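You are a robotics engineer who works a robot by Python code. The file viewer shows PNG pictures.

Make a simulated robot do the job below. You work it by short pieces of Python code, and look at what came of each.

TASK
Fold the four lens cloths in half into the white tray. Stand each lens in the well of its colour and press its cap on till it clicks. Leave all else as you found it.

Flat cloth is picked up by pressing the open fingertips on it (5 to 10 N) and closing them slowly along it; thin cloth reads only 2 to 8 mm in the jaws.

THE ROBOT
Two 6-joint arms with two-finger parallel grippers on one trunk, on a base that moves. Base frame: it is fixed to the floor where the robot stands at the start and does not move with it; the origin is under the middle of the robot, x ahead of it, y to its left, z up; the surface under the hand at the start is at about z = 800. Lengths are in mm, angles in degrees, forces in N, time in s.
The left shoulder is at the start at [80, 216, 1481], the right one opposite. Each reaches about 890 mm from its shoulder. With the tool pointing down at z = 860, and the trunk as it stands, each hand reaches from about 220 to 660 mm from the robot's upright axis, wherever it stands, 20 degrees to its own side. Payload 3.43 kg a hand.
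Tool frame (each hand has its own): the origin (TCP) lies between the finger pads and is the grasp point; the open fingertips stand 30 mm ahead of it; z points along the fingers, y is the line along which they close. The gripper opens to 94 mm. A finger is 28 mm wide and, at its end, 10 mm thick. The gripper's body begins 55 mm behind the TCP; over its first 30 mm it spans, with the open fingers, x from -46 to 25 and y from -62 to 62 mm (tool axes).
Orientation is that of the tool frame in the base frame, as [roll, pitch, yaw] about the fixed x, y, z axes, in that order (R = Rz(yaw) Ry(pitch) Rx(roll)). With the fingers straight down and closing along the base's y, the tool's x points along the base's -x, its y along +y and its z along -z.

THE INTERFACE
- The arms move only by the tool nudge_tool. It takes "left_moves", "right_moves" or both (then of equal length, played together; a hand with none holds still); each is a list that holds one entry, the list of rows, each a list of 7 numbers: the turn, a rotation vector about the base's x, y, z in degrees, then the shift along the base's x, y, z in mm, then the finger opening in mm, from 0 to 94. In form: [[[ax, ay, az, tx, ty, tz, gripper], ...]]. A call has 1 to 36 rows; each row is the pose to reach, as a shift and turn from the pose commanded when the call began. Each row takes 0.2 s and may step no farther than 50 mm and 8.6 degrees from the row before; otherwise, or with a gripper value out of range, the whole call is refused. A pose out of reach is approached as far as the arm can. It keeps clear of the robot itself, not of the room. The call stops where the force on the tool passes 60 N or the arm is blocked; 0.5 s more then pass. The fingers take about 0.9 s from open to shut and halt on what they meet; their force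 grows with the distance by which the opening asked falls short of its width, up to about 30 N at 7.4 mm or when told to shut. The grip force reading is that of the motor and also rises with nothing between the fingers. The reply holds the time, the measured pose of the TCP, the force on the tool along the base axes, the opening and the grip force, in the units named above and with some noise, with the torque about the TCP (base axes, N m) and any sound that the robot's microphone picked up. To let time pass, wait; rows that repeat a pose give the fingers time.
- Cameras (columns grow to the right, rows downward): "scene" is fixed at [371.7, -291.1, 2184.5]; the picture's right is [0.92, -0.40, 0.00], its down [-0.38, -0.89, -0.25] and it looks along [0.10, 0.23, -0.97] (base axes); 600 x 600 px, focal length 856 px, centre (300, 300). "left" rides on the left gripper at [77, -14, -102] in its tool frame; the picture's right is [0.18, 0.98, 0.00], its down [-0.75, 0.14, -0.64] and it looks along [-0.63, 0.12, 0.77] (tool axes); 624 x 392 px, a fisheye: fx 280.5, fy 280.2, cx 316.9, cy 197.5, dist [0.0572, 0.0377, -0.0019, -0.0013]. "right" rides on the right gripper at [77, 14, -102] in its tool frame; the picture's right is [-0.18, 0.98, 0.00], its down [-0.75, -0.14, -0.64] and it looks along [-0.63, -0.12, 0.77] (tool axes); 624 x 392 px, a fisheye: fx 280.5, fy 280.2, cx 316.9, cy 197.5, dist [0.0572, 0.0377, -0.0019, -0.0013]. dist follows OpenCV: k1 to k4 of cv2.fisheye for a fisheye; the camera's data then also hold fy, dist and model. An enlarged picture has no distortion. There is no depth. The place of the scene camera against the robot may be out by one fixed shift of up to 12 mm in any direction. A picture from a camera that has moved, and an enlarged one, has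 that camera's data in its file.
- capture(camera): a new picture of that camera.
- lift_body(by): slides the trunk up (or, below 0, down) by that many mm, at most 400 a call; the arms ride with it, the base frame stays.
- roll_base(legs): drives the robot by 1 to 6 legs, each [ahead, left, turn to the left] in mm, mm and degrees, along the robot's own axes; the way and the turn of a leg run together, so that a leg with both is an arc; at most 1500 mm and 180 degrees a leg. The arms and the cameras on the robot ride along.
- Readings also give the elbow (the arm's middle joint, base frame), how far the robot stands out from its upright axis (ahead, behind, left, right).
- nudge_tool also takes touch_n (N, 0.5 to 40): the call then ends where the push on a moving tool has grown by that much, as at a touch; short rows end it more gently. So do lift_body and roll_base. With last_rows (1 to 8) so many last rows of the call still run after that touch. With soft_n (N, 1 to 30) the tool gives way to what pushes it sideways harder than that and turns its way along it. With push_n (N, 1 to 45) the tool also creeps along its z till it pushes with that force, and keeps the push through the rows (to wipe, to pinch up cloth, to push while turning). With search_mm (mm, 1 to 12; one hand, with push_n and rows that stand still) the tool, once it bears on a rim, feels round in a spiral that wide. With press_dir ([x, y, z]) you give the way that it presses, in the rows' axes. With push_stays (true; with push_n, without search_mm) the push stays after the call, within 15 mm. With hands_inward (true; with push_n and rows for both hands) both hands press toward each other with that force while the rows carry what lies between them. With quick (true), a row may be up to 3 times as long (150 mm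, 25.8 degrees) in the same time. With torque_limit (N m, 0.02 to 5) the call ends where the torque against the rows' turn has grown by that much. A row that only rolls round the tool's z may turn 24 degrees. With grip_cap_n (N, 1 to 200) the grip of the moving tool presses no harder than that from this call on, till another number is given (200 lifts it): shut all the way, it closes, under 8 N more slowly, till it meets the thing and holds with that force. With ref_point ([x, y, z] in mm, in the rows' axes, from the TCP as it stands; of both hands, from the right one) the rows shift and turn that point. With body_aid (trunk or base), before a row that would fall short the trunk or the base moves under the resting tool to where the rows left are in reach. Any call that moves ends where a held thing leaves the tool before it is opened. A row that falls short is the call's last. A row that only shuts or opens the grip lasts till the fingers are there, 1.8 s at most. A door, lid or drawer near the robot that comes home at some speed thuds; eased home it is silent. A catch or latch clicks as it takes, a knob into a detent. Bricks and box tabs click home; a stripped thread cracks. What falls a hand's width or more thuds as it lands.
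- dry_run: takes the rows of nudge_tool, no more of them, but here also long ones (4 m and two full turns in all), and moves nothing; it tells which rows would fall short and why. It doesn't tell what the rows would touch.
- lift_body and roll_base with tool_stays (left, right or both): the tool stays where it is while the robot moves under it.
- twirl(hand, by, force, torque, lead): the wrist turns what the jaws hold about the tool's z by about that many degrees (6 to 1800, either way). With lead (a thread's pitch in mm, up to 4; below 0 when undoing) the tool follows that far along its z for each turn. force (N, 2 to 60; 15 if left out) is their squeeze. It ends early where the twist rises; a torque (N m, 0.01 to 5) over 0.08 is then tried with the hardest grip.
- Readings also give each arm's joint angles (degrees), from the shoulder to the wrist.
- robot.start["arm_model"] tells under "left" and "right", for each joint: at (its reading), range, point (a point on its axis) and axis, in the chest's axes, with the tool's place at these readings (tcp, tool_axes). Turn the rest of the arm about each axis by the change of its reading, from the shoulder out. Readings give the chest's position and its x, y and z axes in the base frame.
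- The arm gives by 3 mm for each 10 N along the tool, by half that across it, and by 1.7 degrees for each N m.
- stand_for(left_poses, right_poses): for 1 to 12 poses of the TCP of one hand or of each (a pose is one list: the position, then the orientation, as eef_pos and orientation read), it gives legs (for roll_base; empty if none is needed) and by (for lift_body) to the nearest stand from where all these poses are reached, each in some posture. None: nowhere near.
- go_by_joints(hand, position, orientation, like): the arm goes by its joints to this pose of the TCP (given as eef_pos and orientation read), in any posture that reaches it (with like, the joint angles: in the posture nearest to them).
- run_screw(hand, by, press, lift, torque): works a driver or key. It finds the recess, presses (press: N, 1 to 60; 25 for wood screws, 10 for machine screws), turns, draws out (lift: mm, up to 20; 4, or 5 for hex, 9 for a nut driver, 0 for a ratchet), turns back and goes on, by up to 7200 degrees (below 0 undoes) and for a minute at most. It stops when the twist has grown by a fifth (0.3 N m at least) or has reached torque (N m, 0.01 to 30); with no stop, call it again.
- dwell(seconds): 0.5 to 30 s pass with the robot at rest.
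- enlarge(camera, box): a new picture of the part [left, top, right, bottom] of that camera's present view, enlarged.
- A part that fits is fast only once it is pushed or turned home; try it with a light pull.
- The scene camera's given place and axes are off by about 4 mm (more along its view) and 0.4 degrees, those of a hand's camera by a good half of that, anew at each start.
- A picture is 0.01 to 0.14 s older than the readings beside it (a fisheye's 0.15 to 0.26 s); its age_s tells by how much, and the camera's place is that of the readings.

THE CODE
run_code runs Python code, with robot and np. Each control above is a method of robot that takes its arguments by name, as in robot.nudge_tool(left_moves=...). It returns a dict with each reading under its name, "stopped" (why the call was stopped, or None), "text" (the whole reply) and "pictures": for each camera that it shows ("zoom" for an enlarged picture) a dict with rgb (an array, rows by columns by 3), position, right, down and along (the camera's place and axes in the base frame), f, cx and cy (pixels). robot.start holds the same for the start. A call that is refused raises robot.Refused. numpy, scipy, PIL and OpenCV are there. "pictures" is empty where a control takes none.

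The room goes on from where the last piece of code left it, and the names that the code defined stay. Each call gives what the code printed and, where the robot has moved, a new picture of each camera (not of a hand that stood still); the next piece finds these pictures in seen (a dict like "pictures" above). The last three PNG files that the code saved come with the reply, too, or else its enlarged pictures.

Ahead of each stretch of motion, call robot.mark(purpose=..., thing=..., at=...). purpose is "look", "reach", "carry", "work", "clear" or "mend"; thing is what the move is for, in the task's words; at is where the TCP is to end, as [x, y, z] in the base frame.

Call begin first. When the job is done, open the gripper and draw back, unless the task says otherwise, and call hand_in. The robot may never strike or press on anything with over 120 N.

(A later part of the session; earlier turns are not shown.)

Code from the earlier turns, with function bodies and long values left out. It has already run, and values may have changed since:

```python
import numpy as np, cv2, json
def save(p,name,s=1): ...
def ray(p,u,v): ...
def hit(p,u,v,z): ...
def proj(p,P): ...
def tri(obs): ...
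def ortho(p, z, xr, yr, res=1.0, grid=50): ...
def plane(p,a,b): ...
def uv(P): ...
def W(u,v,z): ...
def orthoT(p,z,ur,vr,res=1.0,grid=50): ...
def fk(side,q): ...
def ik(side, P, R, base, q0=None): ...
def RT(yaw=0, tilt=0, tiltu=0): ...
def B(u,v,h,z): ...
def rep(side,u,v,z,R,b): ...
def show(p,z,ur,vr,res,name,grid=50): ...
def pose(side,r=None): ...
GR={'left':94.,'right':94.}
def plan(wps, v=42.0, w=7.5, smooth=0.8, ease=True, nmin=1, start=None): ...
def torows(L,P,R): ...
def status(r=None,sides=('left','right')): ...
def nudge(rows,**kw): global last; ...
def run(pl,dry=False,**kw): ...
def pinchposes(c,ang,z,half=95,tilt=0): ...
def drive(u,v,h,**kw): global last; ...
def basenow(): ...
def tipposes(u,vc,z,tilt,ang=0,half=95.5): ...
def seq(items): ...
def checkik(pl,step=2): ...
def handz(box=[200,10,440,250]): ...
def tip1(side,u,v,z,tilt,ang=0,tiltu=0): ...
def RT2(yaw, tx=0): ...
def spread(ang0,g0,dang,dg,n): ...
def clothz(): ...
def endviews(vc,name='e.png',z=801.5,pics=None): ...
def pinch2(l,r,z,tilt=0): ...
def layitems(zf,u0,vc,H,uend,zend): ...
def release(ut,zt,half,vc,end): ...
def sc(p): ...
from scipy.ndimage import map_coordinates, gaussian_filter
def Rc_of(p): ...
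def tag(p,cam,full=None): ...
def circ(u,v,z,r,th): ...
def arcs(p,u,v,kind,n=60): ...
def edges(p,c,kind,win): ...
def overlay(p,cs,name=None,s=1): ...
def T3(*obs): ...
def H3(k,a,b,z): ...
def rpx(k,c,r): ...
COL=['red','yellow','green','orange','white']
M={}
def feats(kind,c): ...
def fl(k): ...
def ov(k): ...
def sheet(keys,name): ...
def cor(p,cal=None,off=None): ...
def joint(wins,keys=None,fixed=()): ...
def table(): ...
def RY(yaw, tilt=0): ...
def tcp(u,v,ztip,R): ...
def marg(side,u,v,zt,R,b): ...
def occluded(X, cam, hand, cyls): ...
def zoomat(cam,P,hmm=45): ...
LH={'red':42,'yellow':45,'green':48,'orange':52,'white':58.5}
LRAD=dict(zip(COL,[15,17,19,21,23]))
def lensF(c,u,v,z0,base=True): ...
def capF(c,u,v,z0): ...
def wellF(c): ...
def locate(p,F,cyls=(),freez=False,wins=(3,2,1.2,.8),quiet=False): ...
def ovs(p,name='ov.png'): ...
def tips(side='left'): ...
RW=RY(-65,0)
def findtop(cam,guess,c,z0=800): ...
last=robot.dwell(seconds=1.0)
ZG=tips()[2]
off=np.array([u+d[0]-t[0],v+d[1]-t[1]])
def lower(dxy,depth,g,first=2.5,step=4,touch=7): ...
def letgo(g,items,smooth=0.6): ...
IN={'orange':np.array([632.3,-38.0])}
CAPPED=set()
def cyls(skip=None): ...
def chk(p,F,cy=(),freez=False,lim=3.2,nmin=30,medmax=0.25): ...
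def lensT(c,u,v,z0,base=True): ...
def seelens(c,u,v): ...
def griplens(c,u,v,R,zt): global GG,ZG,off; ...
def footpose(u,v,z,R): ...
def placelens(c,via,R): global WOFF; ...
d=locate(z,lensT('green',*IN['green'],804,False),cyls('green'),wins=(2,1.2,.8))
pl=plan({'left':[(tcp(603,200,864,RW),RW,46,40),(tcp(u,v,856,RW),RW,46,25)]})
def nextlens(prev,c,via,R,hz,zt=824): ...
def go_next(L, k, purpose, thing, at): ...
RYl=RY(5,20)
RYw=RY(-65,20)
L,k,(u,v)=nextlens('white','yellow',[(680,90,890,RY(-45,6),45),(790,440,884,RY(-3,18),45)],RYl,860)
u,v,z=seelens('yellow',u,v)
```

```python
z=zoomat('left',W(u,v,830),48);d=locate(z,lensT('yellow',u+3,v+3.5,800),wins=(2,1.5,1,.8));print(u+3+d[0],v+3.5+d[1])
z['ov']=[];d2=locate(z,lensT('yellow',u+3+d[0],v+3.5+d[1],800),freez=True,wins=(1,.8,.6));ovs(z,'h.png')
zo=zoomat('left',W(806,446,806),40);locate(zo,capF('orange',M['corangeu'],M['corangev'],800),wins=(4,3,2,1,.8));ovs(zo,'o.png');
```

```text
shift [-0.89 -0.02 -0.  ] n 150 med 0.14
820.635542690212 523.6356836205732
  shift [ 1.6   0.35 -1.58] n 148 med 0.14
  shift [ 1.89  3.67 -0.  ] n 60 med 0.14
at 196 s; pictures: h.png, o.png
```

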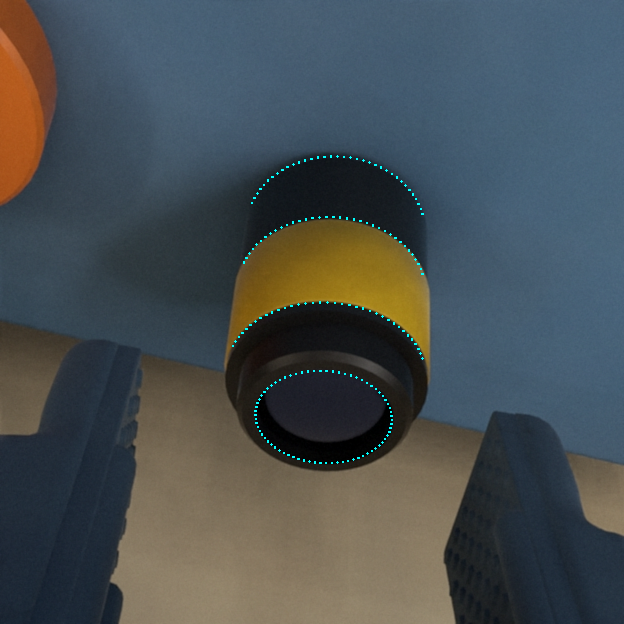

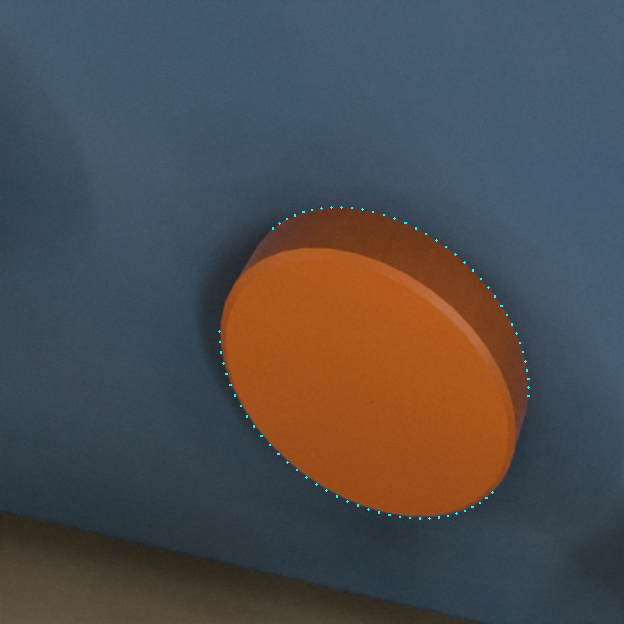

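```python
def griplens(c,u,v,R,zt,du=0):
    global ZG,off,GG
    D=2*LRAD[c];GG=D-12
    run(plan({'left':[(tcp(u+du,v,800+LH[c]+6,R),R,D+14,16),(tcp(u+du,v,zt,R),R,D+10,13)]},smooth=0.5))
    z=zoomat('left',W(u,v,830),45);chk(z,lensT(c,u,v,800),medmax=0.4)
    nudge({'left':[[0,0,0,0,0,0,GG]]});status(sides=['left'])
    assert abs(last['left_width']-(D-1))<2.5 and last['left_gripper_force']>20
    t=tips();ZG=t[2];z=zoomat('left',W(u,v,830),45);d=chk(z,lensT(c,u,v,800))
    P,Rm=pose('left');off=Rm.T@(W(u+d[0],v+d[1],800)-P)
    print('foot in tool',off.round(2));return z
u,v=819.3,521.3
z=griplens('yellow',u,v,RYl,824,2.5);ovs(z,'g.png')
WOFF=np.array([0.4,-0.4])
placelens('yellow',[(u-3,v-2,832,RYl,16),(730,330,858,RY(-25,20),42),(645,130,860,RY(-62,20),38),(633,88,856,RYw,20)],RYw)
```

```text
shift [ 1.03  1.13 -0.  ] n 144 med 0.15
left uvz [812.  520.6 852.4] z_t [ 0.339  0.027 -0.94 ] F [0.2, -0.8, 2.4] w 32.7 gf 29.8 q [40.9, 40.9, 0.0, 44.7, 6.6, -66.8, -18.8]
stopped None | t: 197.8 ; left joints allow a turn about the tool's z of: [150.0, -190.0] ; robot x, y, heading: [90.5, 93.3, -33.5] ; chest position: [91.0, 93.2, 1356.0]
  shift [ 1.13 -0.41 -0.  ] n 138 med 0.12
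foot in tool [ 9.94 -0.23 52.13]
left uvz [629.4  94.3 875.6] z_t [ 0.148 -0.314 -0.938] F [0.4, -2.0, 0.4] w 32.7 gf 30.0 q [-0.6, 10.1, 0.0, 97.7, 14.5, -93.3, -43.4]
stopped None | t: 202.1 ; left joints allow a turn about the tool's z of: [120.0, -210.0] ; robot x, y, heading: [90.5, 93.3, -33.5] ; chest position: [91.2, 93.0, 1356.0]
  shift [ 0.6  -1.06 -0.  ] n 132 med 0.27
Traceback (most recent call last):
  File "code74", line 15, in <module>
    placelens('yellow',[(u-3,v-2,832,RYl,16),(730,330,858,RY(-25,20),42),(645,130,860,RY(-62,20),38),(633,88,856,RYw,20)],RYw)
    ~~~~~~~~~^^^^^^^^^^^^^^^^^^^^^^^^^^^^^^^^^^^^^^^^^^^^^^^^^^^^^^^^^^^^^^^^^^^^^^^^^^^^^^^^^^^^^^^^^^^^^^^^^^^^^^^^^^^^^^^^^
  File "code67", line 34, in placelens
    z=zoomat('left',W(wu,wv,832),55);d=chk(z,lensT(c,*f),cyls());L=f[:2]+d[:2]
                                       ~~~^^^^^^^^^^^^^^^^^^^^^^
  File "code67", line 10, in chk
    ovs(p,'bad.png');raise RuntimeError('measurement does not fit')
                     ^^^^^^^^^^^^^^^^^^^^^^^^^^^^^^^^^^^^^^^^^^^^^^
RuntimeError: measurement does not fit
at 202 s; pictures: scene, left, g.png, bad.png
```

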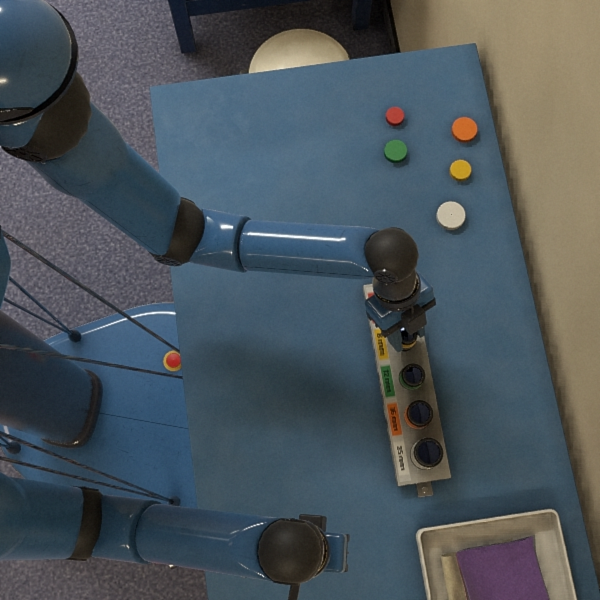

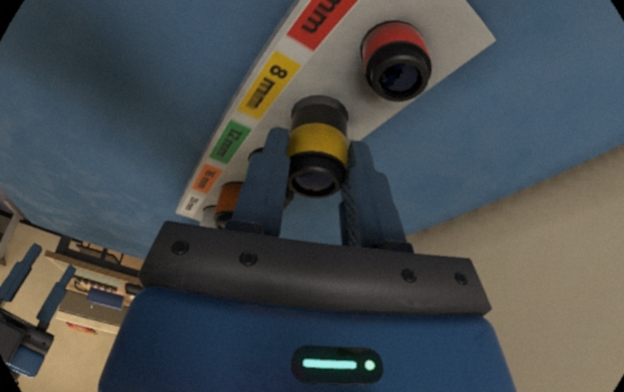

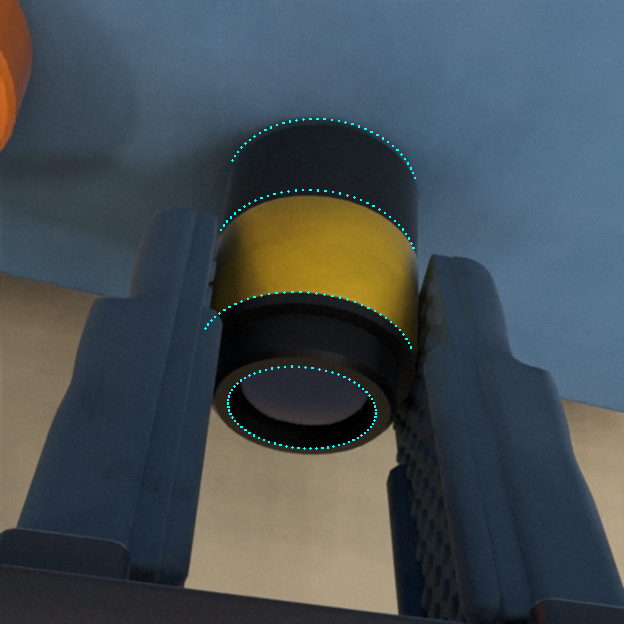

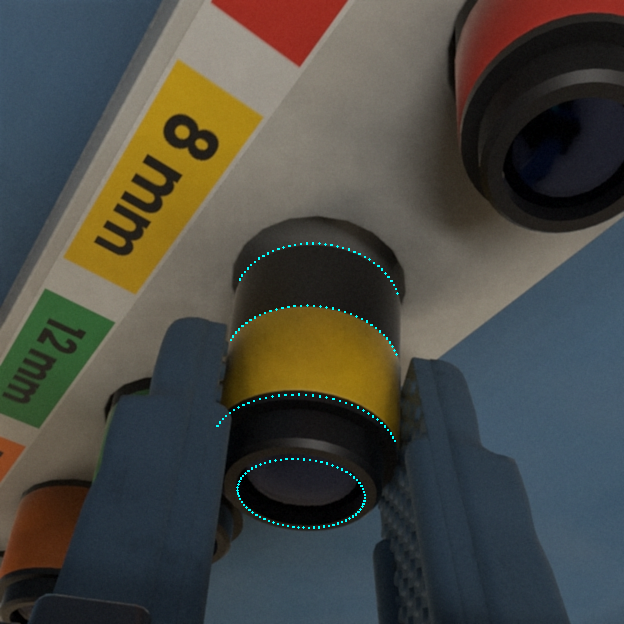

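```python
P,Rm=pose('left');f=uv(P+Rm@off);print(f)
for hh in (43,43.5,44,44.5,45):
    LH['yellow']=hh;zz=dict(z);zz['ov']=[];print(hh,end='');locate(zz,lensT('yellow',820.4,520.9,800),wins=(2,1.2,.8))
z2=zoomat('left',W(633,86,832),40)
for hh in (43,43.5,44,44.5,45):
    LH['yellow']=hh;z2['ov']=[];print(hh,end='');locate(z2,lensT('yellow',*f),cyls(),wins=(2,1.2,.8))
for F in lensT('yellow',*f): locate(z2,[F],cyls(),wins=(2,1.2,.8))
z2['ov']=[];locate(z2,wellF('yellow'),cyls()+[(f[0],f[1],17,f[2],f[2]+45)]);ovs(z2,'w.png');
```

```text
[633.00803986  86.32219771 823.25776062]
43  shift [1.   0.42 0.  ] n 89 med 0.09
43.5  shift [1.19 0.47 0.  ] n 140 med 0.25
44  shift [1.1  0.31 0.  ] n 141 med 0.08
44.5  shift [ 0.74  0.25 -0.  ] n 141 med 0.12
45  shift [ 0.03 -0.01 -0.  ] n 138 med 0.12
43  shift [ 0.68 -1.28  0.  ] n 117 med 0.21
43.5  shift [ 0.59 -1.57  0.  ] n 143 med 0.19
44  shift [ 0.52 -1.29  0.  ] n 142 med 0.12
44.5  shift [ 0.45 -1.09 -0.  ] n 143 med 0.18
45  shift [ 0.61 -1.13 -0.  ] n 125 med 0.21
  shift [-0.32 -0.12  0.  ] n 60 med 0.07
  shift [-0.32 -0.28 -0.  ] n 26 med 0.03
  shift [ 0.56 -1.19  0.  ] n 27 med 0.04
  shift [ 0.72 -1.27  0.  ] n 29 med 0.05
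  shift [0.24 0.03 0.  ] n 30 med 0.05
at 202 s; pictures: w.png
```

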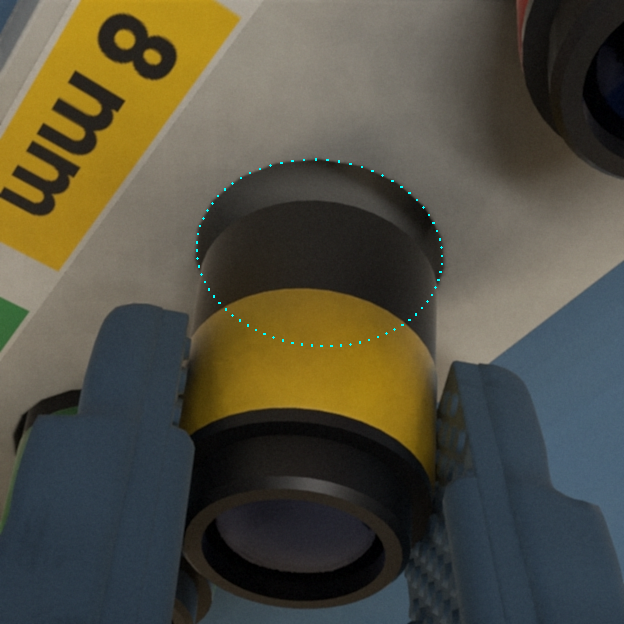

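```python
LH['yellow']=44
lower((-0.6,0.9),f[2]-804+3.5,GG);P,Rm=pose('left');f=uv(P+Rm@off);print('foot',f.round(1),last['left_wrist_force'],last['stopped'])
IN['yellow']=np.array([632.9,85.9]);print(IN)
zs=robot.enlarge(camera='scene',box=[370,70,490,250])['pictures']['zoom'];zs=tag(zs,'scene')
for c in COL: locate(zs,capF(c,M['c'+c+'u'],M['c'+c+'v'],800))
ovs(zs);
```

```text
foot [632.5  86.6 804.1] [-0.2, -1.1, 1.5] stopped in row 7 (left hand): the force on the tool changed by as much as was asked; the commanded pose now lies on the row's line, as far along as the tool got
{'orange': array([632.3, -38. ]), 'green': array([633.70299944,  22.99504551]), 'red': array([632.80639785, 148.04962831]), 'white': array([633.28017872, -99.66307184]), 'yellow': array([632.9,  85.9])}
  shift [0.17 0.05 0.  ] n 60 med 0.07
  shift [ 0.11  0.04 -0.  ] n 60 med 0.13
  shift [ 0.47 -0.01 -0.  ] n 60 med 0.13
  shift [-0.05  0.03  0.  ] n 60 med 0.13
  shift [-0.04  0.02  0.  ] n 60 med 0.13
at 204 s; pictures: scene, left, ov.png
```

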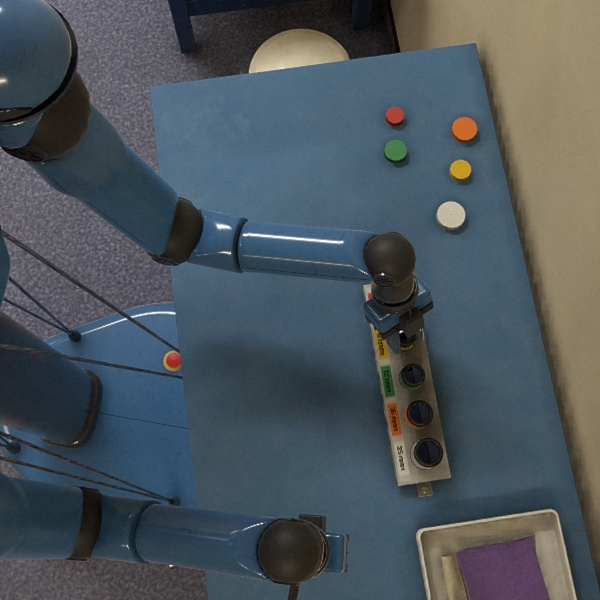

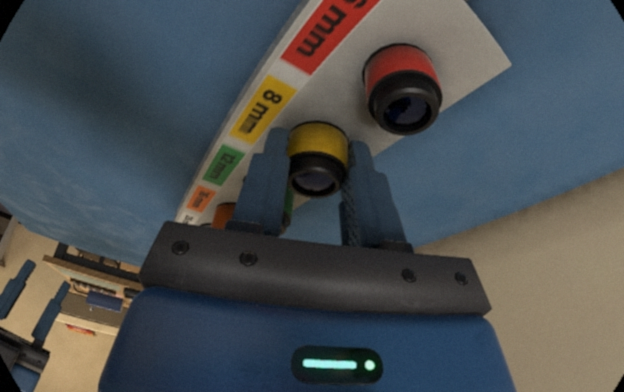

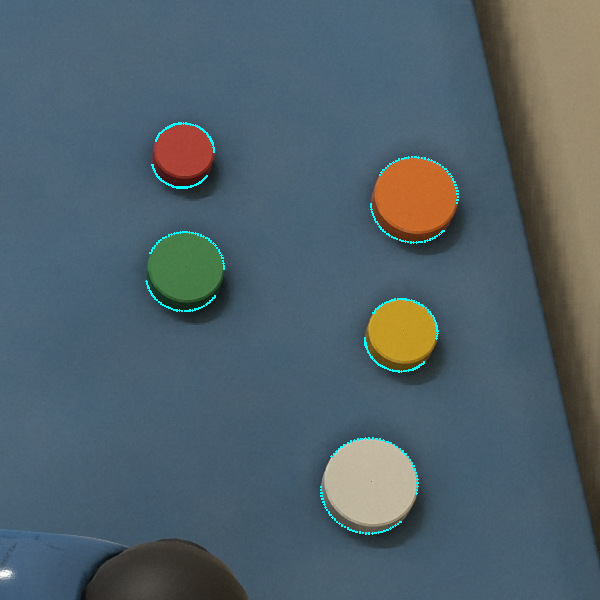

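```python
def tocap(c,up,g0,via,R,du=0,hz=826):
    u,v=M['c'+c+'u'],M['c'+c+'v'];t=tips();Rp=pose('left')[1];G=2*LRAD[c]+18
    st={'left':(*pose('left'),float(g0))}
    pl=plan({'left':[(tcp(t[0],t[1],up,Rp),Rp,g0,20)]+[(tcp(*x[:3],x[3]),x[3],G,x[4]) for x in via]+[(tcp(u+du,v,hz+22,R),R,G,30),(tcp(u+du,v,hz,R),R,G,14)]},smooth=0.6,start=st);checkik(pl)
    L=pl['left'] if g0==GR['left'] else [st['left']]+pl['left']
    go_next(L,0,'reach',c+' cap',tcp(u+du,v,802.5,R));status(sides=['left'])
    z=zoomat('left',W(u,v,806),45);d=chk(z,capF(c,u,v,800));return u+d[0],v+d[1],z
def gripcap(c,u,v,R,zt=802.5,du=0):
    global off,GG
    D=2*LRAD[c]+1.7;GG=D-12
    run(plan({'left':[(tcp(u+du,v,zt,R),R,D+11,8)]},smooth=0.5));assert not last['stopped']
    z=zoomat('left',W(u,v,806),45);chk(z,capF(c,u,v,800))
    nudge({'left':[[0,0,0,0,0,0,GG]]});status(sides=['left']);print('tips',tips().round(1))
    assert abs(last['left_width']-(D-1))<3 and last['left_gripper_force']>20
    z=zoomat('left',W(u,v,806),40);d=chk(z,capF(c,u,v,800))
    P,Rm=pose('left');off=Rm.T@(W(u+d[0],v+d[1],800)-P);print('cap foot in tool',off.round(2));return z
u,v,z=tocap('white',868,45,[(700,190,872,RY(-65,8),40)],RW);print(u,v)
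z=gripcap('white',u,v,RW);ovs(z,'g.png');
```

```text
left uvz [752.3 292.3 855.6] z_t [-0.001  0.003 -1.   ] F [-0.4, -1.8, 1.3] w 63.7 gf 0.0 q [18.2, 32.4, 0.0, 62.6, -0.2, -95.1, -65.1]
stopped None | t: 207.5 ; left joints allow a turn about the tool's z of: [100.0, -230.0] ; robot x, y, heading: [90.5, 93.3, -33.5] ; chest position: [91.0, 93.1, 1356.0]
  shift [ 0.93  1.43 -0.  ] n 49 med 0.12
752.9907646126576 293.45030708076376
  shift [ 0.03 -0.25 -0.  ] n 57 med 0.13
left uvz [752.7 293.4 832.1] z_t [-0.003  0.002 -1.   ] F [-0.5, -2.0, 1.3] w 46.4 gf 29.9 q [18.3, 32.9, 0.0, 57.5, -0.2, -90.6, -64.7]
stopped None | t: 209.7 ; left joints allow a turn about the tool's z of: [100.0, -230.0] ; robot x, y, heading: [90.5, 93.3, -33.5] ; chest position: [91.1, 93.1, 1356.0]
tips [752.6 293.5 802.1]
  shift [-1.07 -0.1  -0.  ] n 51 med 0.15
cap foot in tool [ 0.17 -0.68 32.1 ]
at 210 s; pictures: scene, left, g.png
```

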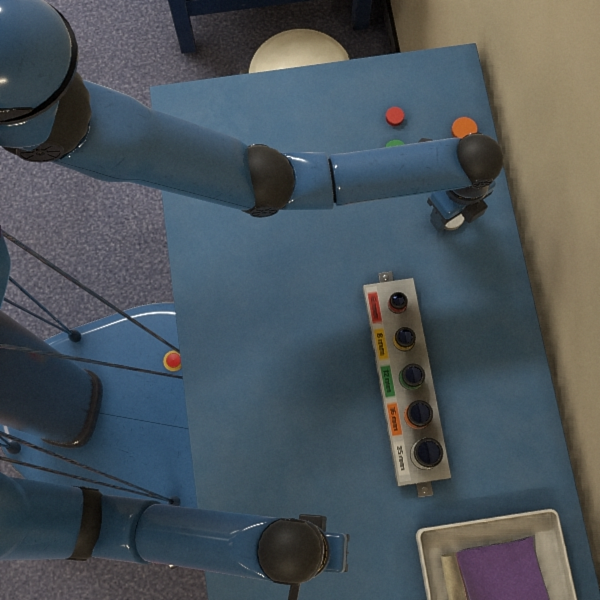

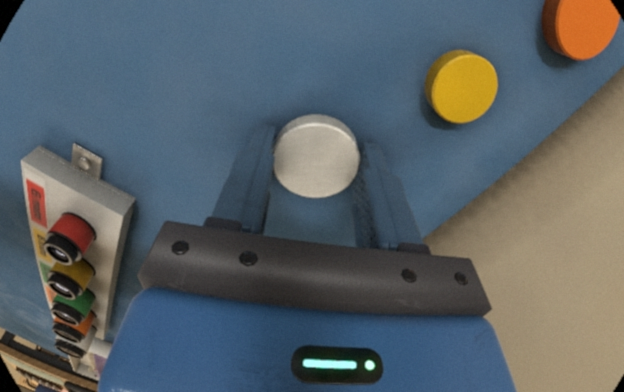

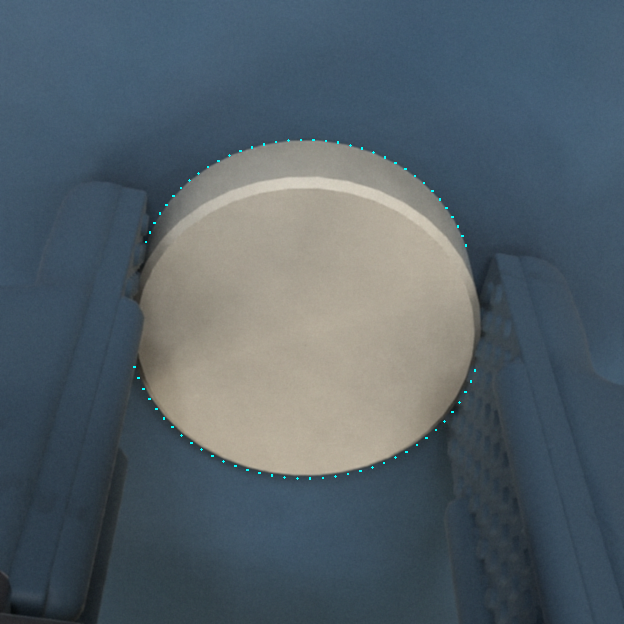

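```python
def capF(c,u,v,z0): r=LRAD[c]+.8;return [([u,v,z0+11.0,r],'back'),([u,v,z0,r],'front')]
def overlens(c,via,R):
    wu,wv=IN[c];top=804+LH[c]
    robot.mark(purpose='carry',thing=c+' cap',at=footpose(wu,wv,top-6,R).tolist())
    pl=plan({'left':[(footpose(*x[:3],x[3]),x[3],GG,x[4]) for x in via]+[(footpose(wu,wv,top+13,R),R,GG,22),(footpose(wu,wv,top+4,R),R,GG,5)]},smooth=0.6);checkik(pl)
    pl['left'].append(pl['left'][-1]);run(pl);status(sides=['left']);assert not last['stopped']
    return seecap(c)
def seecap(c):
    wu,wv=IN[c];top=804+LH[c]
    P,Rm=pose('left');f=uv(P+Rm@off)
    z=zoomat('left',W(wu,wv,top-5),42);d=chk(z,capF(c,*f));C=f[:2]+d[:2]
    cy=cyls(c)+[(C[0],C[1],LRAD[c]+.8,f[2],f[2]+12)]
    dl=chk(z,[lensF(c,wu,wv,804)[1]],cy,nmin=12);Lp=IN[c]+dl[:2]
    dw=locate(z,wellF(c),cy+[(Lp[0],Lp[1],LRAD[c]-.8,804,top-7)],wins=(1.2,.8,.6))
    print('cap',C.round(2),'z',f[2].round(1),'lens',Lp.round(2),'well',(np.array([M['w'+c+'u'],M['w'+c+'v']])+dw[:2]).round(2),'corr',(Lp-C).round(2));ovs(z,'w.png')
    return Lp-C,f,z
e,f,z=overlens('white',[(u-3,v-3,832,RW,16),(690,120,872,RT(-65,2),40),(645,-60,880,RW,40)],RW)
save(z,'raw.png')
```

```text
left uvz [ 634.1 -100.   899. ] z_t [-0.002 -0.003 -1.   ] F [0.6, -1.6, 1.2] w 46.4 gf 29.7 q [-24.2, 39.7, 0.0, 57.5, 0.2, -97.2, -22.8]
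stopped None | t: 213.5 ; left joints allow a turn about the tool's z of: [150.0, -190.0] ; robot x, y, heading: [90.5, 93.3, -33.5] ; chest position: [91.0, 92.9, 1356.0]
  shift [-0.  0. -0.] n 52 med 0.08
  shift [ 0.31 -0.8  -0.  ] n 27 med 0.04
  shift [ 0.49 -1.13 -0.  ] n 30 med 0.07
cap [ 633.31 -100.22] z 866.9 lens [ 633.59 -100.47] well [ 633.13 -100.48] corr [ 0.28 -0.25]
at 214 s; pictures: scene, left, w.png, raw.png
```

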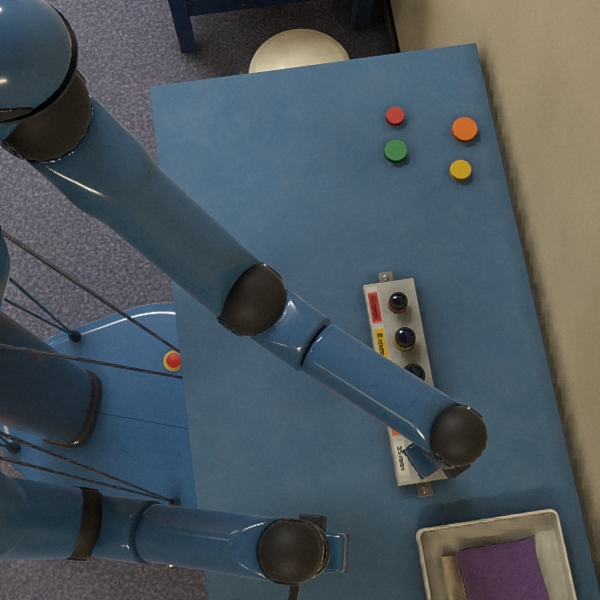

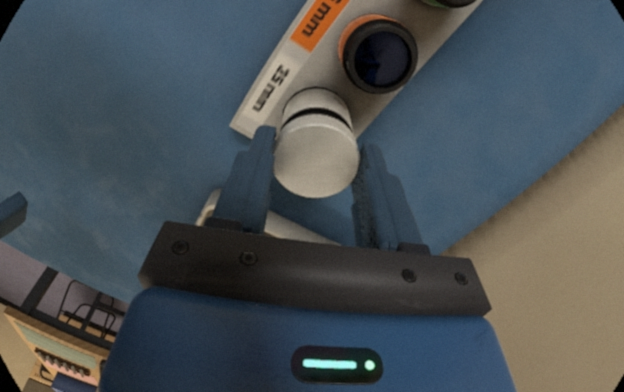

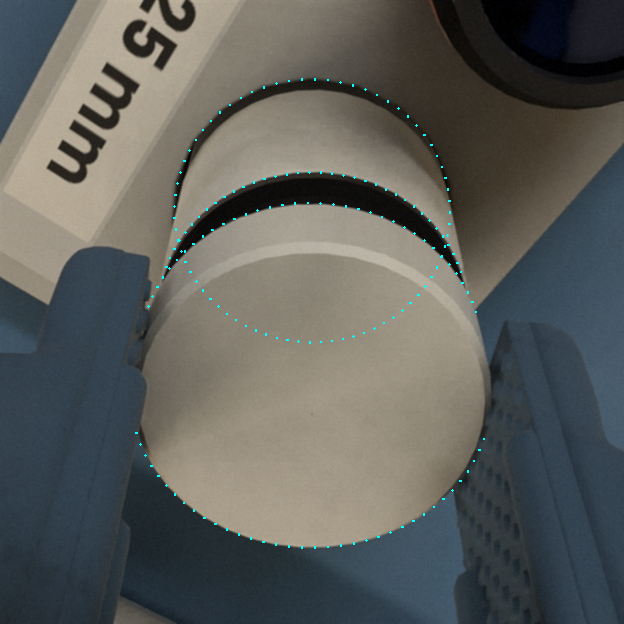

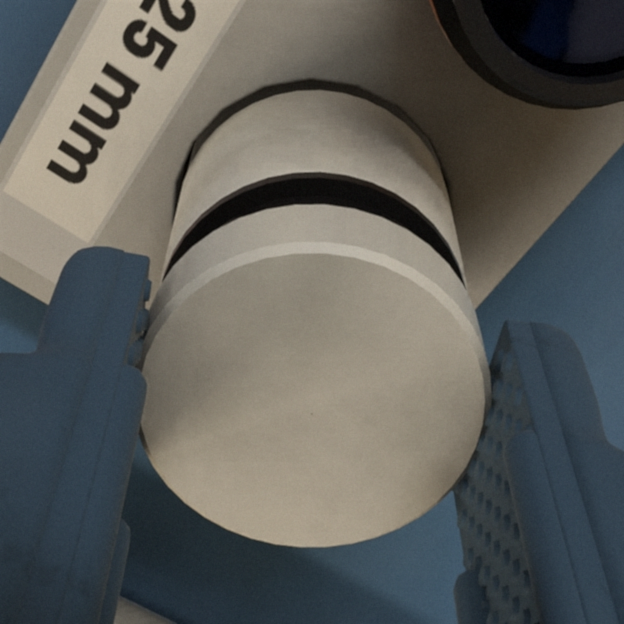

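```python
robot.mark(purpose='work',thing='white cap',at=footpose(*IN['white'],804+LH['white']-7,RW).tolist())
def capz(c): P,Rm=pose('left');f=uv(P+Rm@off);print('cap foot',f.round(2),'below lens top',round(804+LH[c]-f[2],2));return f
lower(e,16,GG,first=2,step=2,touch=8);status(sides=['left']);capz('white')
z=zoomat('left',W(*IN['white'],858),42);save(z,'raw.png')
```

```text
left uvz [ 634.3 -100.   890.4] z_t [ 0.001 -0.005 -1.   ] F [-0.7, 0.1, 1.4] w 46.4 gf 30.1 q [-24.2, 39.7, 0.0, 56.0, 0.2, -95.5, -22.8]
stopped stopped in row 8 (left hand): the force on the tool changed by as much as was asked; the commanded pose now lies on the row's line, as far along as the tool got | t: 215.7 ; left joints allow a turn about the tool's z of: [150.0, -190.0] ; robot x, y, heading: [90.5, 93.3, -33.5] ; chest position: [90.8, 93.3, 1355.9] ; stopped in row 8 (left hand): the force on the tool changed by as much as was asked; the commanded pose now lies on the row's line, as far along as the tool got
cap foot [ 633.64 -100.35  858.3 ] below lens top 4.2
at 216 s; pictures: scene, left, raw.png
```

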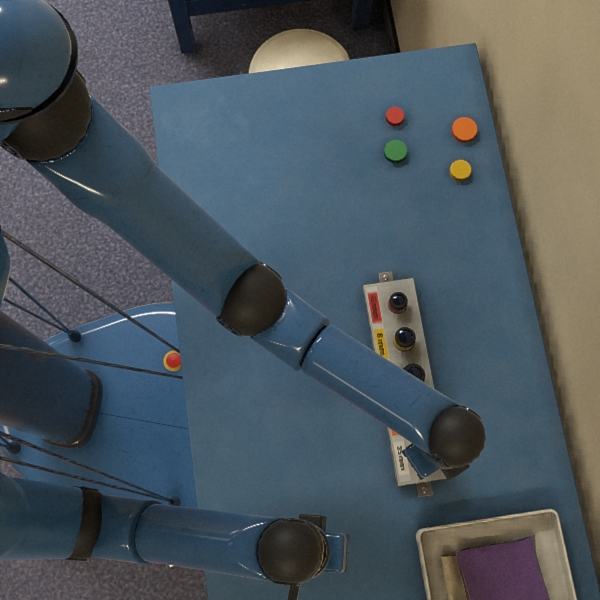

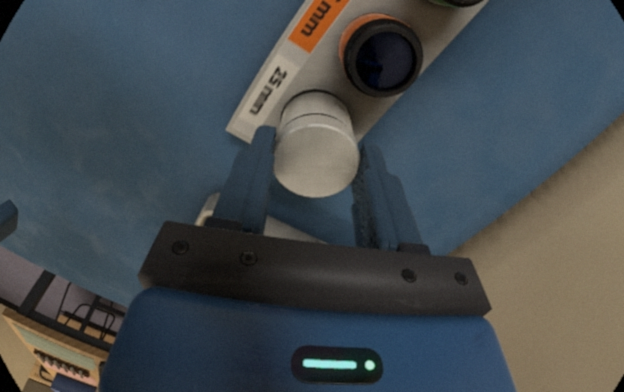

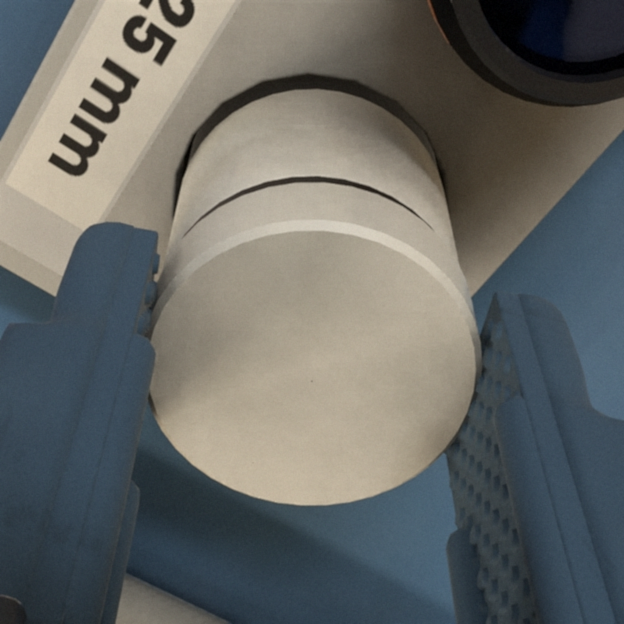

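```python
nudge({'left':[[0,0,0,0,0,0,GG]]*7},push_n=26);status(sides=['left']);capz('white')
z=zoomat('left',W(*IN['white'],858),42);save(z,'raw.png')
```

```text
left uvz [634.  -99.9 889.1] z_t [ 0.006 -0.009 -1.   ] F [-1.6, 5.1, 26.1] w 46.4 gf 30.1 q [-24.2, 40.1, 0.0, 54.7, 0.2, -94.4, -22.9]
stopped None | t: 217.2 ; left joints allow a turn about the tool's z of: [150.0, -190.0] ; robot x, y, heading: [90.5, 93.3, -33.5] ; chest position: [87.8, 96.1, 1356.1] ; heard: snap
cap foot [ 633.47 -100.34  857.  ] below lens top 5.5
at 217 s; pictures: scene, raw.png
```

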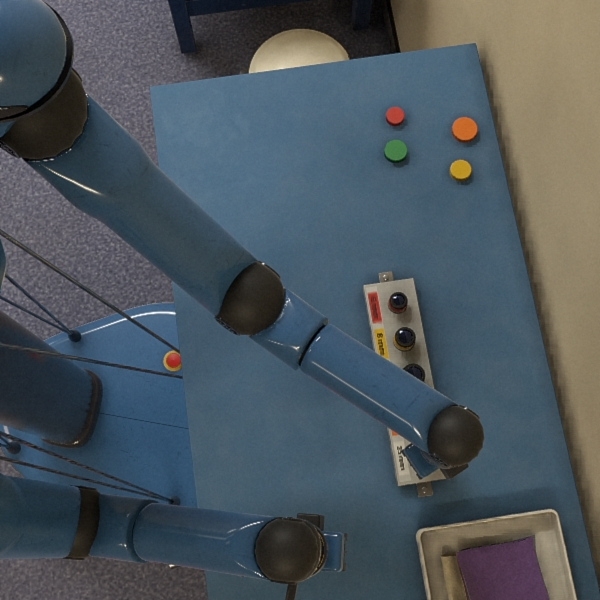

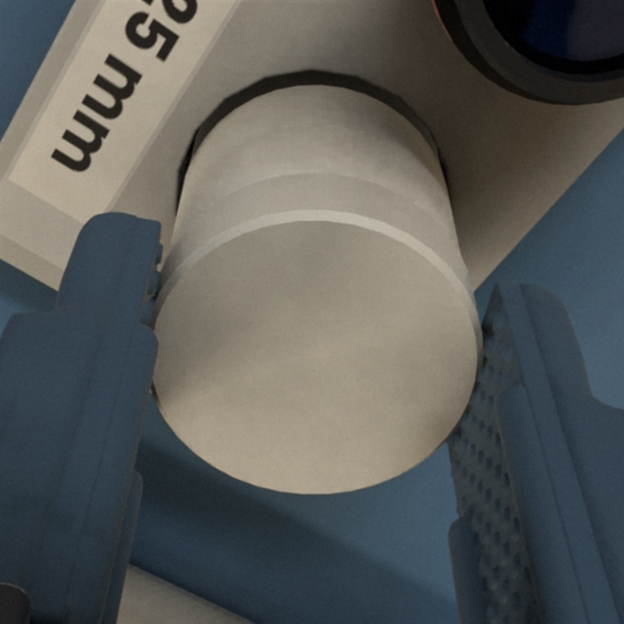

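```python
print(last['text'].split('\n')[-1])
nudge({'left':[[0,0,0,0,0,dz,GG] for dz in (5,10,14,14)]});status(sides=['left']);f=capz('white')
z=zoomat('left',W(*IN['white'],850),42);save(z,'raw.png')
def lenslift(c,z,f):
    # height of the band's lower edge, with the lens's axis held under the cap
    C=f[:2]+locate(z,capF(c,*f))[:2];best=[]
    q=cor(z);r=LRAD[c]-.1
    for dz in np.arange(-1,9,.25):
        th=arcs(q,C[0],C[1],'front')[8:-8];x=proj(q,circ(C[0],C[1],820+dz+.6,r,th));y=proj(q,circ(C[0],C[1],820+dz-.6,r,th))
        im=z['sm'];g=lambda x:np.stack([map_coordinates(im[...,k],[x[:,1]-.5,x[:,0]-.5],order=1) for k in range(3)],-1)
        best.append(((g(x).max(1)-g(y).max(1)).mean(),dz))
    print('lens lifted by about',max(best)[1])
lenslift('white',z,f)
```

```text
heard: snap
left uvz [ 634.5 -100.3  889.3] z_t [-0.    -0.004 -1.   ] F [0.7, -1.1, -0.4] w 46.4 gf 29.8 q [-24.2, 39.6, 0.0, 56.0, 0.2, -95.5, -22.8]
stopped None | t: 218.1 ; left joints allow a turn about the tool's z of: [150.0, -190.0] ; robot x, y, heading: [90.6, 93.2, -33.6] ; chest position: [91.4, 92.5, 1355.7]
cap foot [ 633.79 -100.56  857.2 ] below lens top 5.3
  shift [-0.18  0.04 -0.  ] n 40 med 0.12
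lens lifted by about 2.0
at 218 s; pictures: scene, raw.png
```

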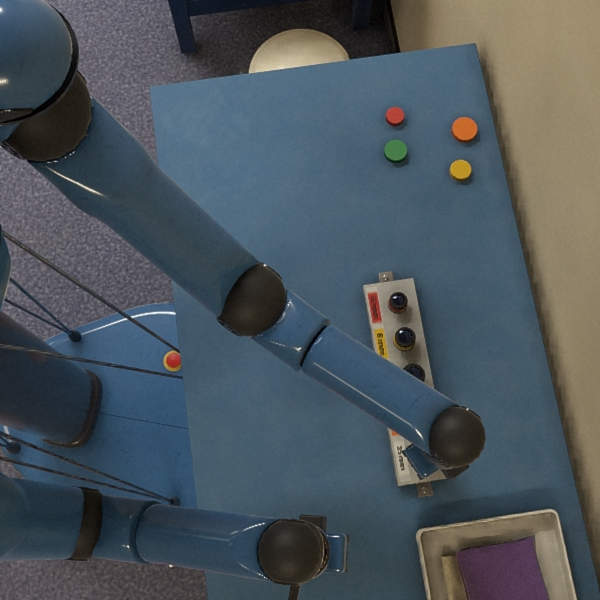

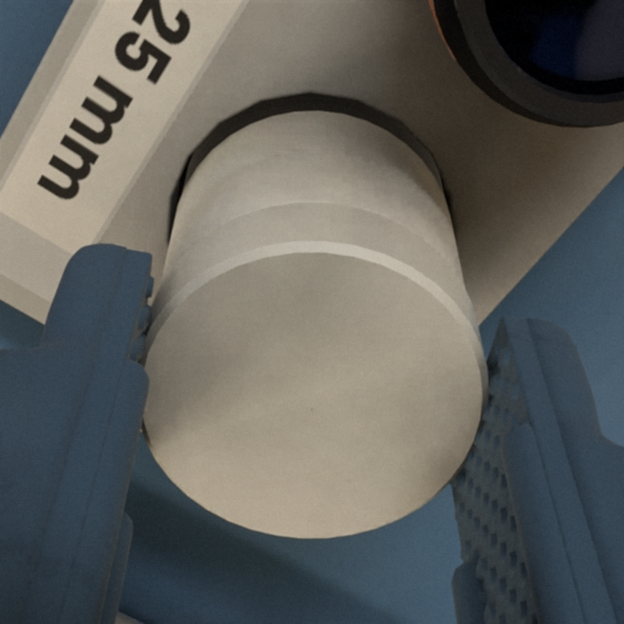

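```python
nudge({'left':[[0,0,0,0,0,dz,GG] for dz in (3,3)]});f=capz('white')
z=zoomat('left',W(*IN['white'],850),42);save(z,'raw.png');lenslift('white',z,f)
lower((0,0),8,GG,first=2,step=2,touch=6);status(sides=['left']);f=capz('white')
z=zoomat('left',W(*IN['white'],850),42);save(z,'raw2.png');lenslift('white',z,f)
```

```text
cap foot [ 633.95 -100.41  860.4 ] below lens top 2.1
  shift [-0.    0.06 -0.  ] n 42 med 0.14
lens lifted by about 4.75
left uvz [ 634.5 -100.3  889.3] z_t [ 0.001 -0.005 -1.   ] F [-0.3, -1.2, 0.3] w 46.4 gf 30.0 q [-24.2, 39.8, 0.0, 55.7, 0.2, -95.2, -22.8]
stopped stopped in row 4 (left hand): the force on the tool changed by as much as was asked; the commanded pose now lies on the row's line, as far along as the tool got | t: 220.2 ; left joints allow a turn about the tool's z of: [150.0, -190.0] ; robot x, y, heading: [90.5, 93.3, -33.5] ; chest position: [90.8, 93.3, 1356.0] ; stopped in row 4 (left hand): the force on the tool changed by as much as was asked; the commanded pose now lies on the row's line, as far along as the tool got
cap foot [ 633.81 -100.61  857.2 ] below lens top 5.3
  shift [ 0.06 -0.06 -0.  ] n 43 med 0.18
lens lifted by about 1.25
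at 220 s; pictures: scene, raw.png, raw2.png
```

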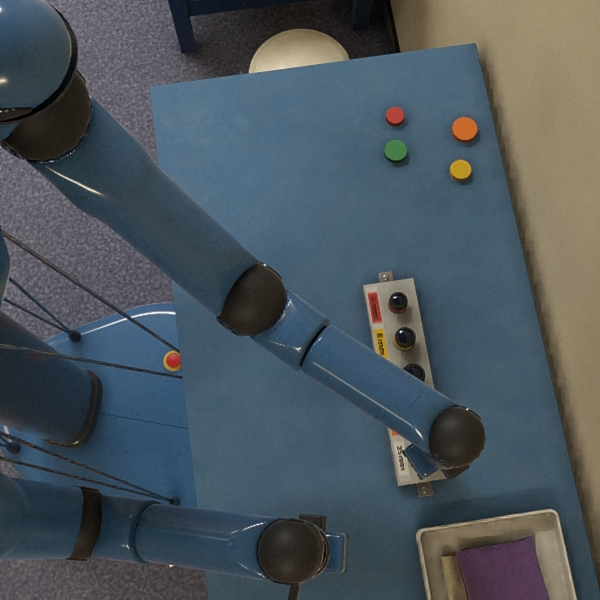

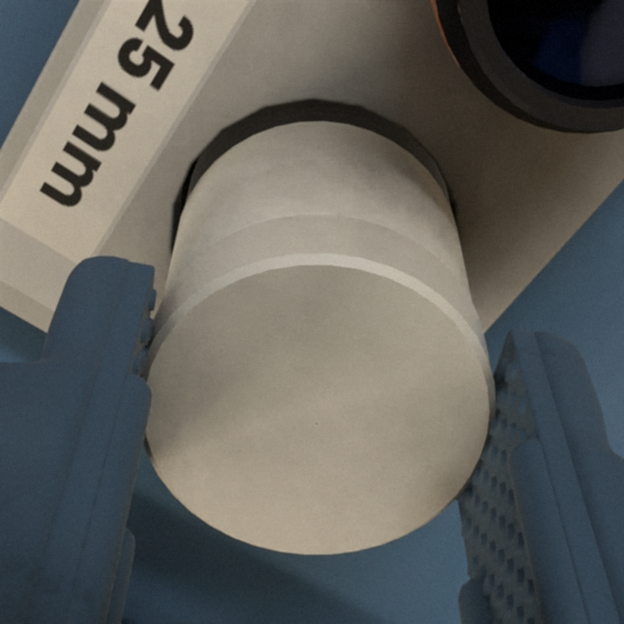

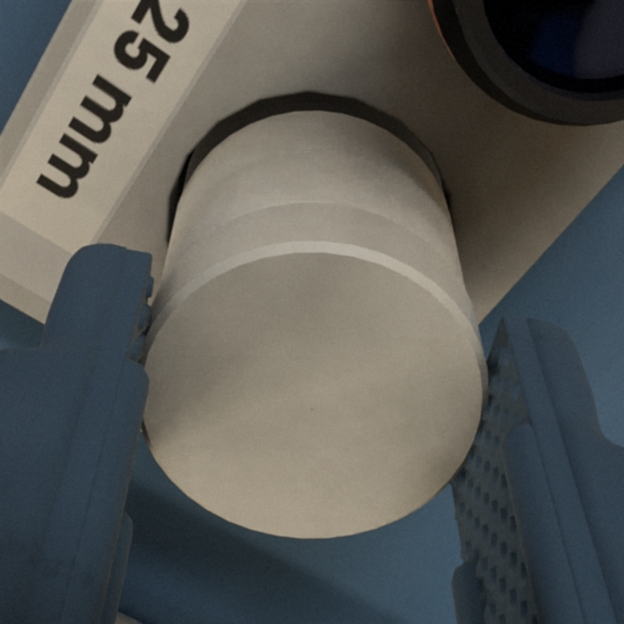

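```python
CAPPED.add('white')
u,v,z=tocap('green',884,59,[(655,60,884,RT(-65,2),45),(675,340,866,RW,45)],RW);print(u,v)
z=gripcap('green',u,v,RW);ovs(z,'g.png')
zs=zoomat('left',W(633,-70,850),60);save(zs,'side.png')
zr=robot.capture(camera='right')['pictures']['right'];print(proj(cor(tag(zr,'right')),W(633,-100,860)))
```

```text
left uvz [678.7 424.3 855. ] z_t [-0.001  0.002 -1.   ] F [1.0, -2.4, 1.1] w 56.4 gf 0.2 q [33.9, 22.1, 0.0, 79.3, -0.1, -101.3, -80.3]
stopped None | t: 224.7 ; left joints allow a turn about the tool's z of: [90.0, -250.0] ; robot x, y, heading: [90.5, 93.3, -33.5] ; chest position: [91.1, 93.2, 1356.0]
  shift [ 0.76  1.94 -0.  ] n 60 med 0.14
679.674430621418 425.75372976984715
  shift [ 0.48 -0.33 -0.  ] n 59 med 0.11
left uvz [680.  425.3 832.9] z_t [-0.001  0.002 -1.   ] F [0.8, -1.6, 1.3] w 38.5 gf 29.9 q [33.9, 22.1, 0.0, 75.2, -0.1, -97.3, -80.8]
stopped None | t: 226.8 ; left joints allow a turn about the tool's z of: [90.0, -250.0] ; robot x, y, heading: [90.5, 93.3, -33.5] ; chest position: [91.1, 93.1, 1356.0]
tips [680.  425.3 802.9]
  shift [-0.27 -0.77 -0.  ] n 51 med 0.05
cap foot in tool [-0.08 -0.66 32.9 ]
[224.18389687 254.46124344]
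at 227 s; pictures: scene, left, g.png, side.png
```

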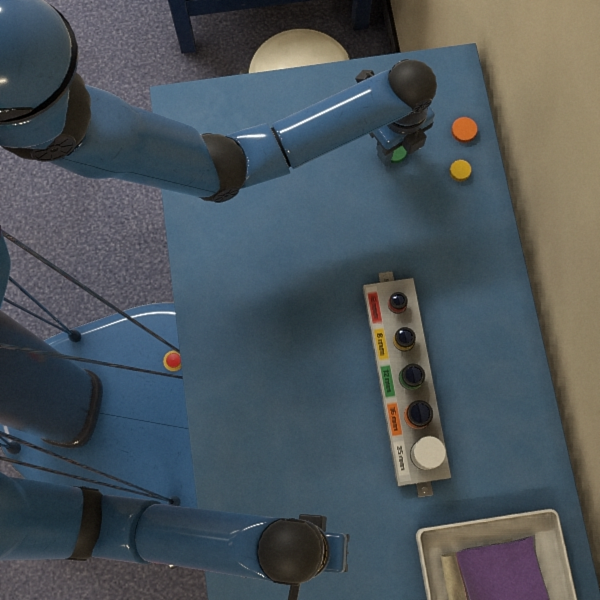

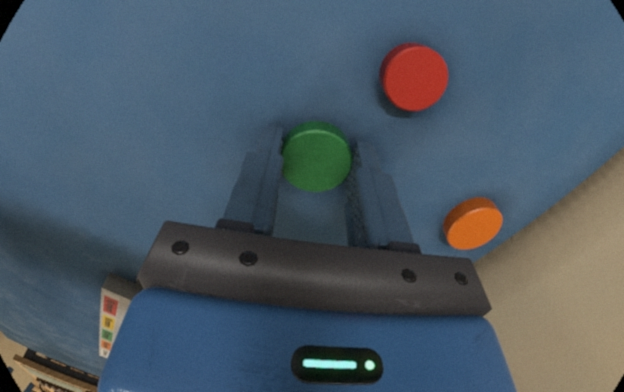

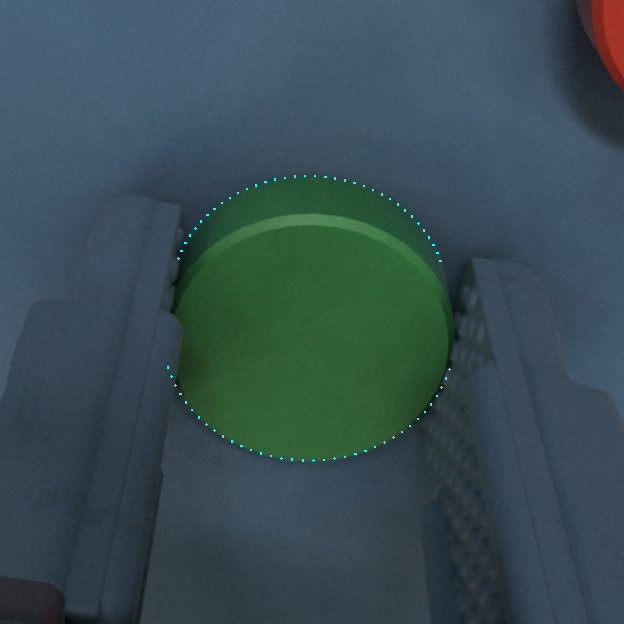

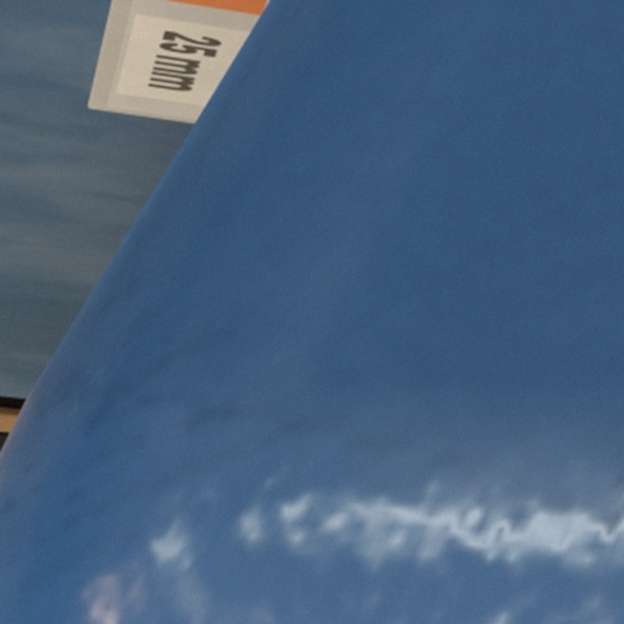

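```python
def presscap(c,e,R,**kw):
    assert np.linalg.norm(e)<2
    robot.mark(purpose='work',thing=c+' cap',at=footpose(*IN[c],804+LH[c]-6,R).tolist())
    r=lower(e,13,GG,first=2,step=2,touch=8);txt=r['text'];f=capz(c)
    z=zoomat('left',W(*IN[c],804+LH[c]-5),42);im1=z['rgb']
    if 804+LH[c]-f[2]<2.8: save(z,'raw.png');raise RuntimeError('cap bears on the rim')
    r=nudge({'left':[[0,0,0,0,0,0,GG]]*7},push_n=26,**kw);txt+=r['text'];status(sides=['left']);f0=capz(c)
    z=zoomat('left',W(*IN[c],804+LH[c]-5),42);im2=z['rgb'];save(np.hstack([im1,im2]),'raw.png')
    print([l for l in txt.split('\n') if 'heard' in l])
    if 'snap' not in txt and 'click' not in txt: raise RuntimeError('no click')
def pullcap(c,up):
    nudge({'left':[[0,0,0,0,0,dz,GG] for dz in (up*.4,up*.75,up,up)]});f=capz(c)
    z=zoomat('left',W(*IN[c],804+LH[c]-10),42);im1=z['rgb'];lenslift(c,z,f)
    lower((0,0),max(f[2]-(804+LH[c]-5.5),0)+4,GG,first=2,step=2,touch=6);f=capz(c)
    z=zoomat('left',W(*IN[c],804+LH[c]-10),42);lenslift(c,z,f);save(np.hstack([im1,z['rgb']]),'pull.png')
e,f,z=overlens('green',[(u-1,v-4,832,RW,16),(655,230,866,RT(-65,2),42),(636,60,870,RW,36)],RW)
presscap('green',e,RW)
pullcap('green',15)
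```

```text
left uvz [633.6  23.8 888.6] z_t [ 0.006 -0.001 -1.   ] F [1.3, -1.8, 1.1] w 38.5 gf 29.9 q [-14.0, 25.1, 0.0, 80.6, -0.2, -105.4, -32.6]
stopped None | t: 230.7 ; left joints allow a turn about the tool's z of: [140.0, -200.0] ; robot x, y, heading: [90.5, 93.3, -33.5] ; chest position: [91.1, 93.0, 1356.0]
  shift [-0.06  0.03  0.  ] n 51 med 0.06
  shift [-0.35 -0.53  0.  ] n 25 med 0.03
  shift [-0.56 -0.33 -0.  ] n 31 med 0.07
cap [633.21  23.45] z 855.7 lens [633.35  22.47] well [632.02  23.92] corr [ 0.15 -0.98]
cap foot [633.52  22.82 847.8 ] below lens top 4.2
left uvz [633.7  23.2 879.3] z_t [ 0.008 -0.    -1.   ] F [-0.3, 3.8, 25.5] w 38.5 gf 29.9 q [-14.0, 25.3, 0.0, 78.2, -0.1, -103.3, -32.6]
stopped None | t: 234.2 ; left joints allow a turn about the tool's z of: [140.0, -200.0] ; robot x, y, heading: [90.5, 93.3, -33.5] ; chest position: [87.7, 95.2, 1356.1] ; heard: snap
cap foot [633.38  22.84 846.4 ] below lens top 5.6
['heard: snap']
cap foot [633.25  22.49 848.6 ] below lens top 3.4
  shift [-0.04  0.12  0.  ] n 39 med 0.08
lens lifted by about 2.75
cap foot [633.27  22.68 846.7 ] below lens top 5.3
  shift [-0.11 -0.1  -0.  ] n 37 med 0.07
lens lifted by about 1.0
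at 237 s; pictures: scene, left, w.png, raw.png, pull.png
```

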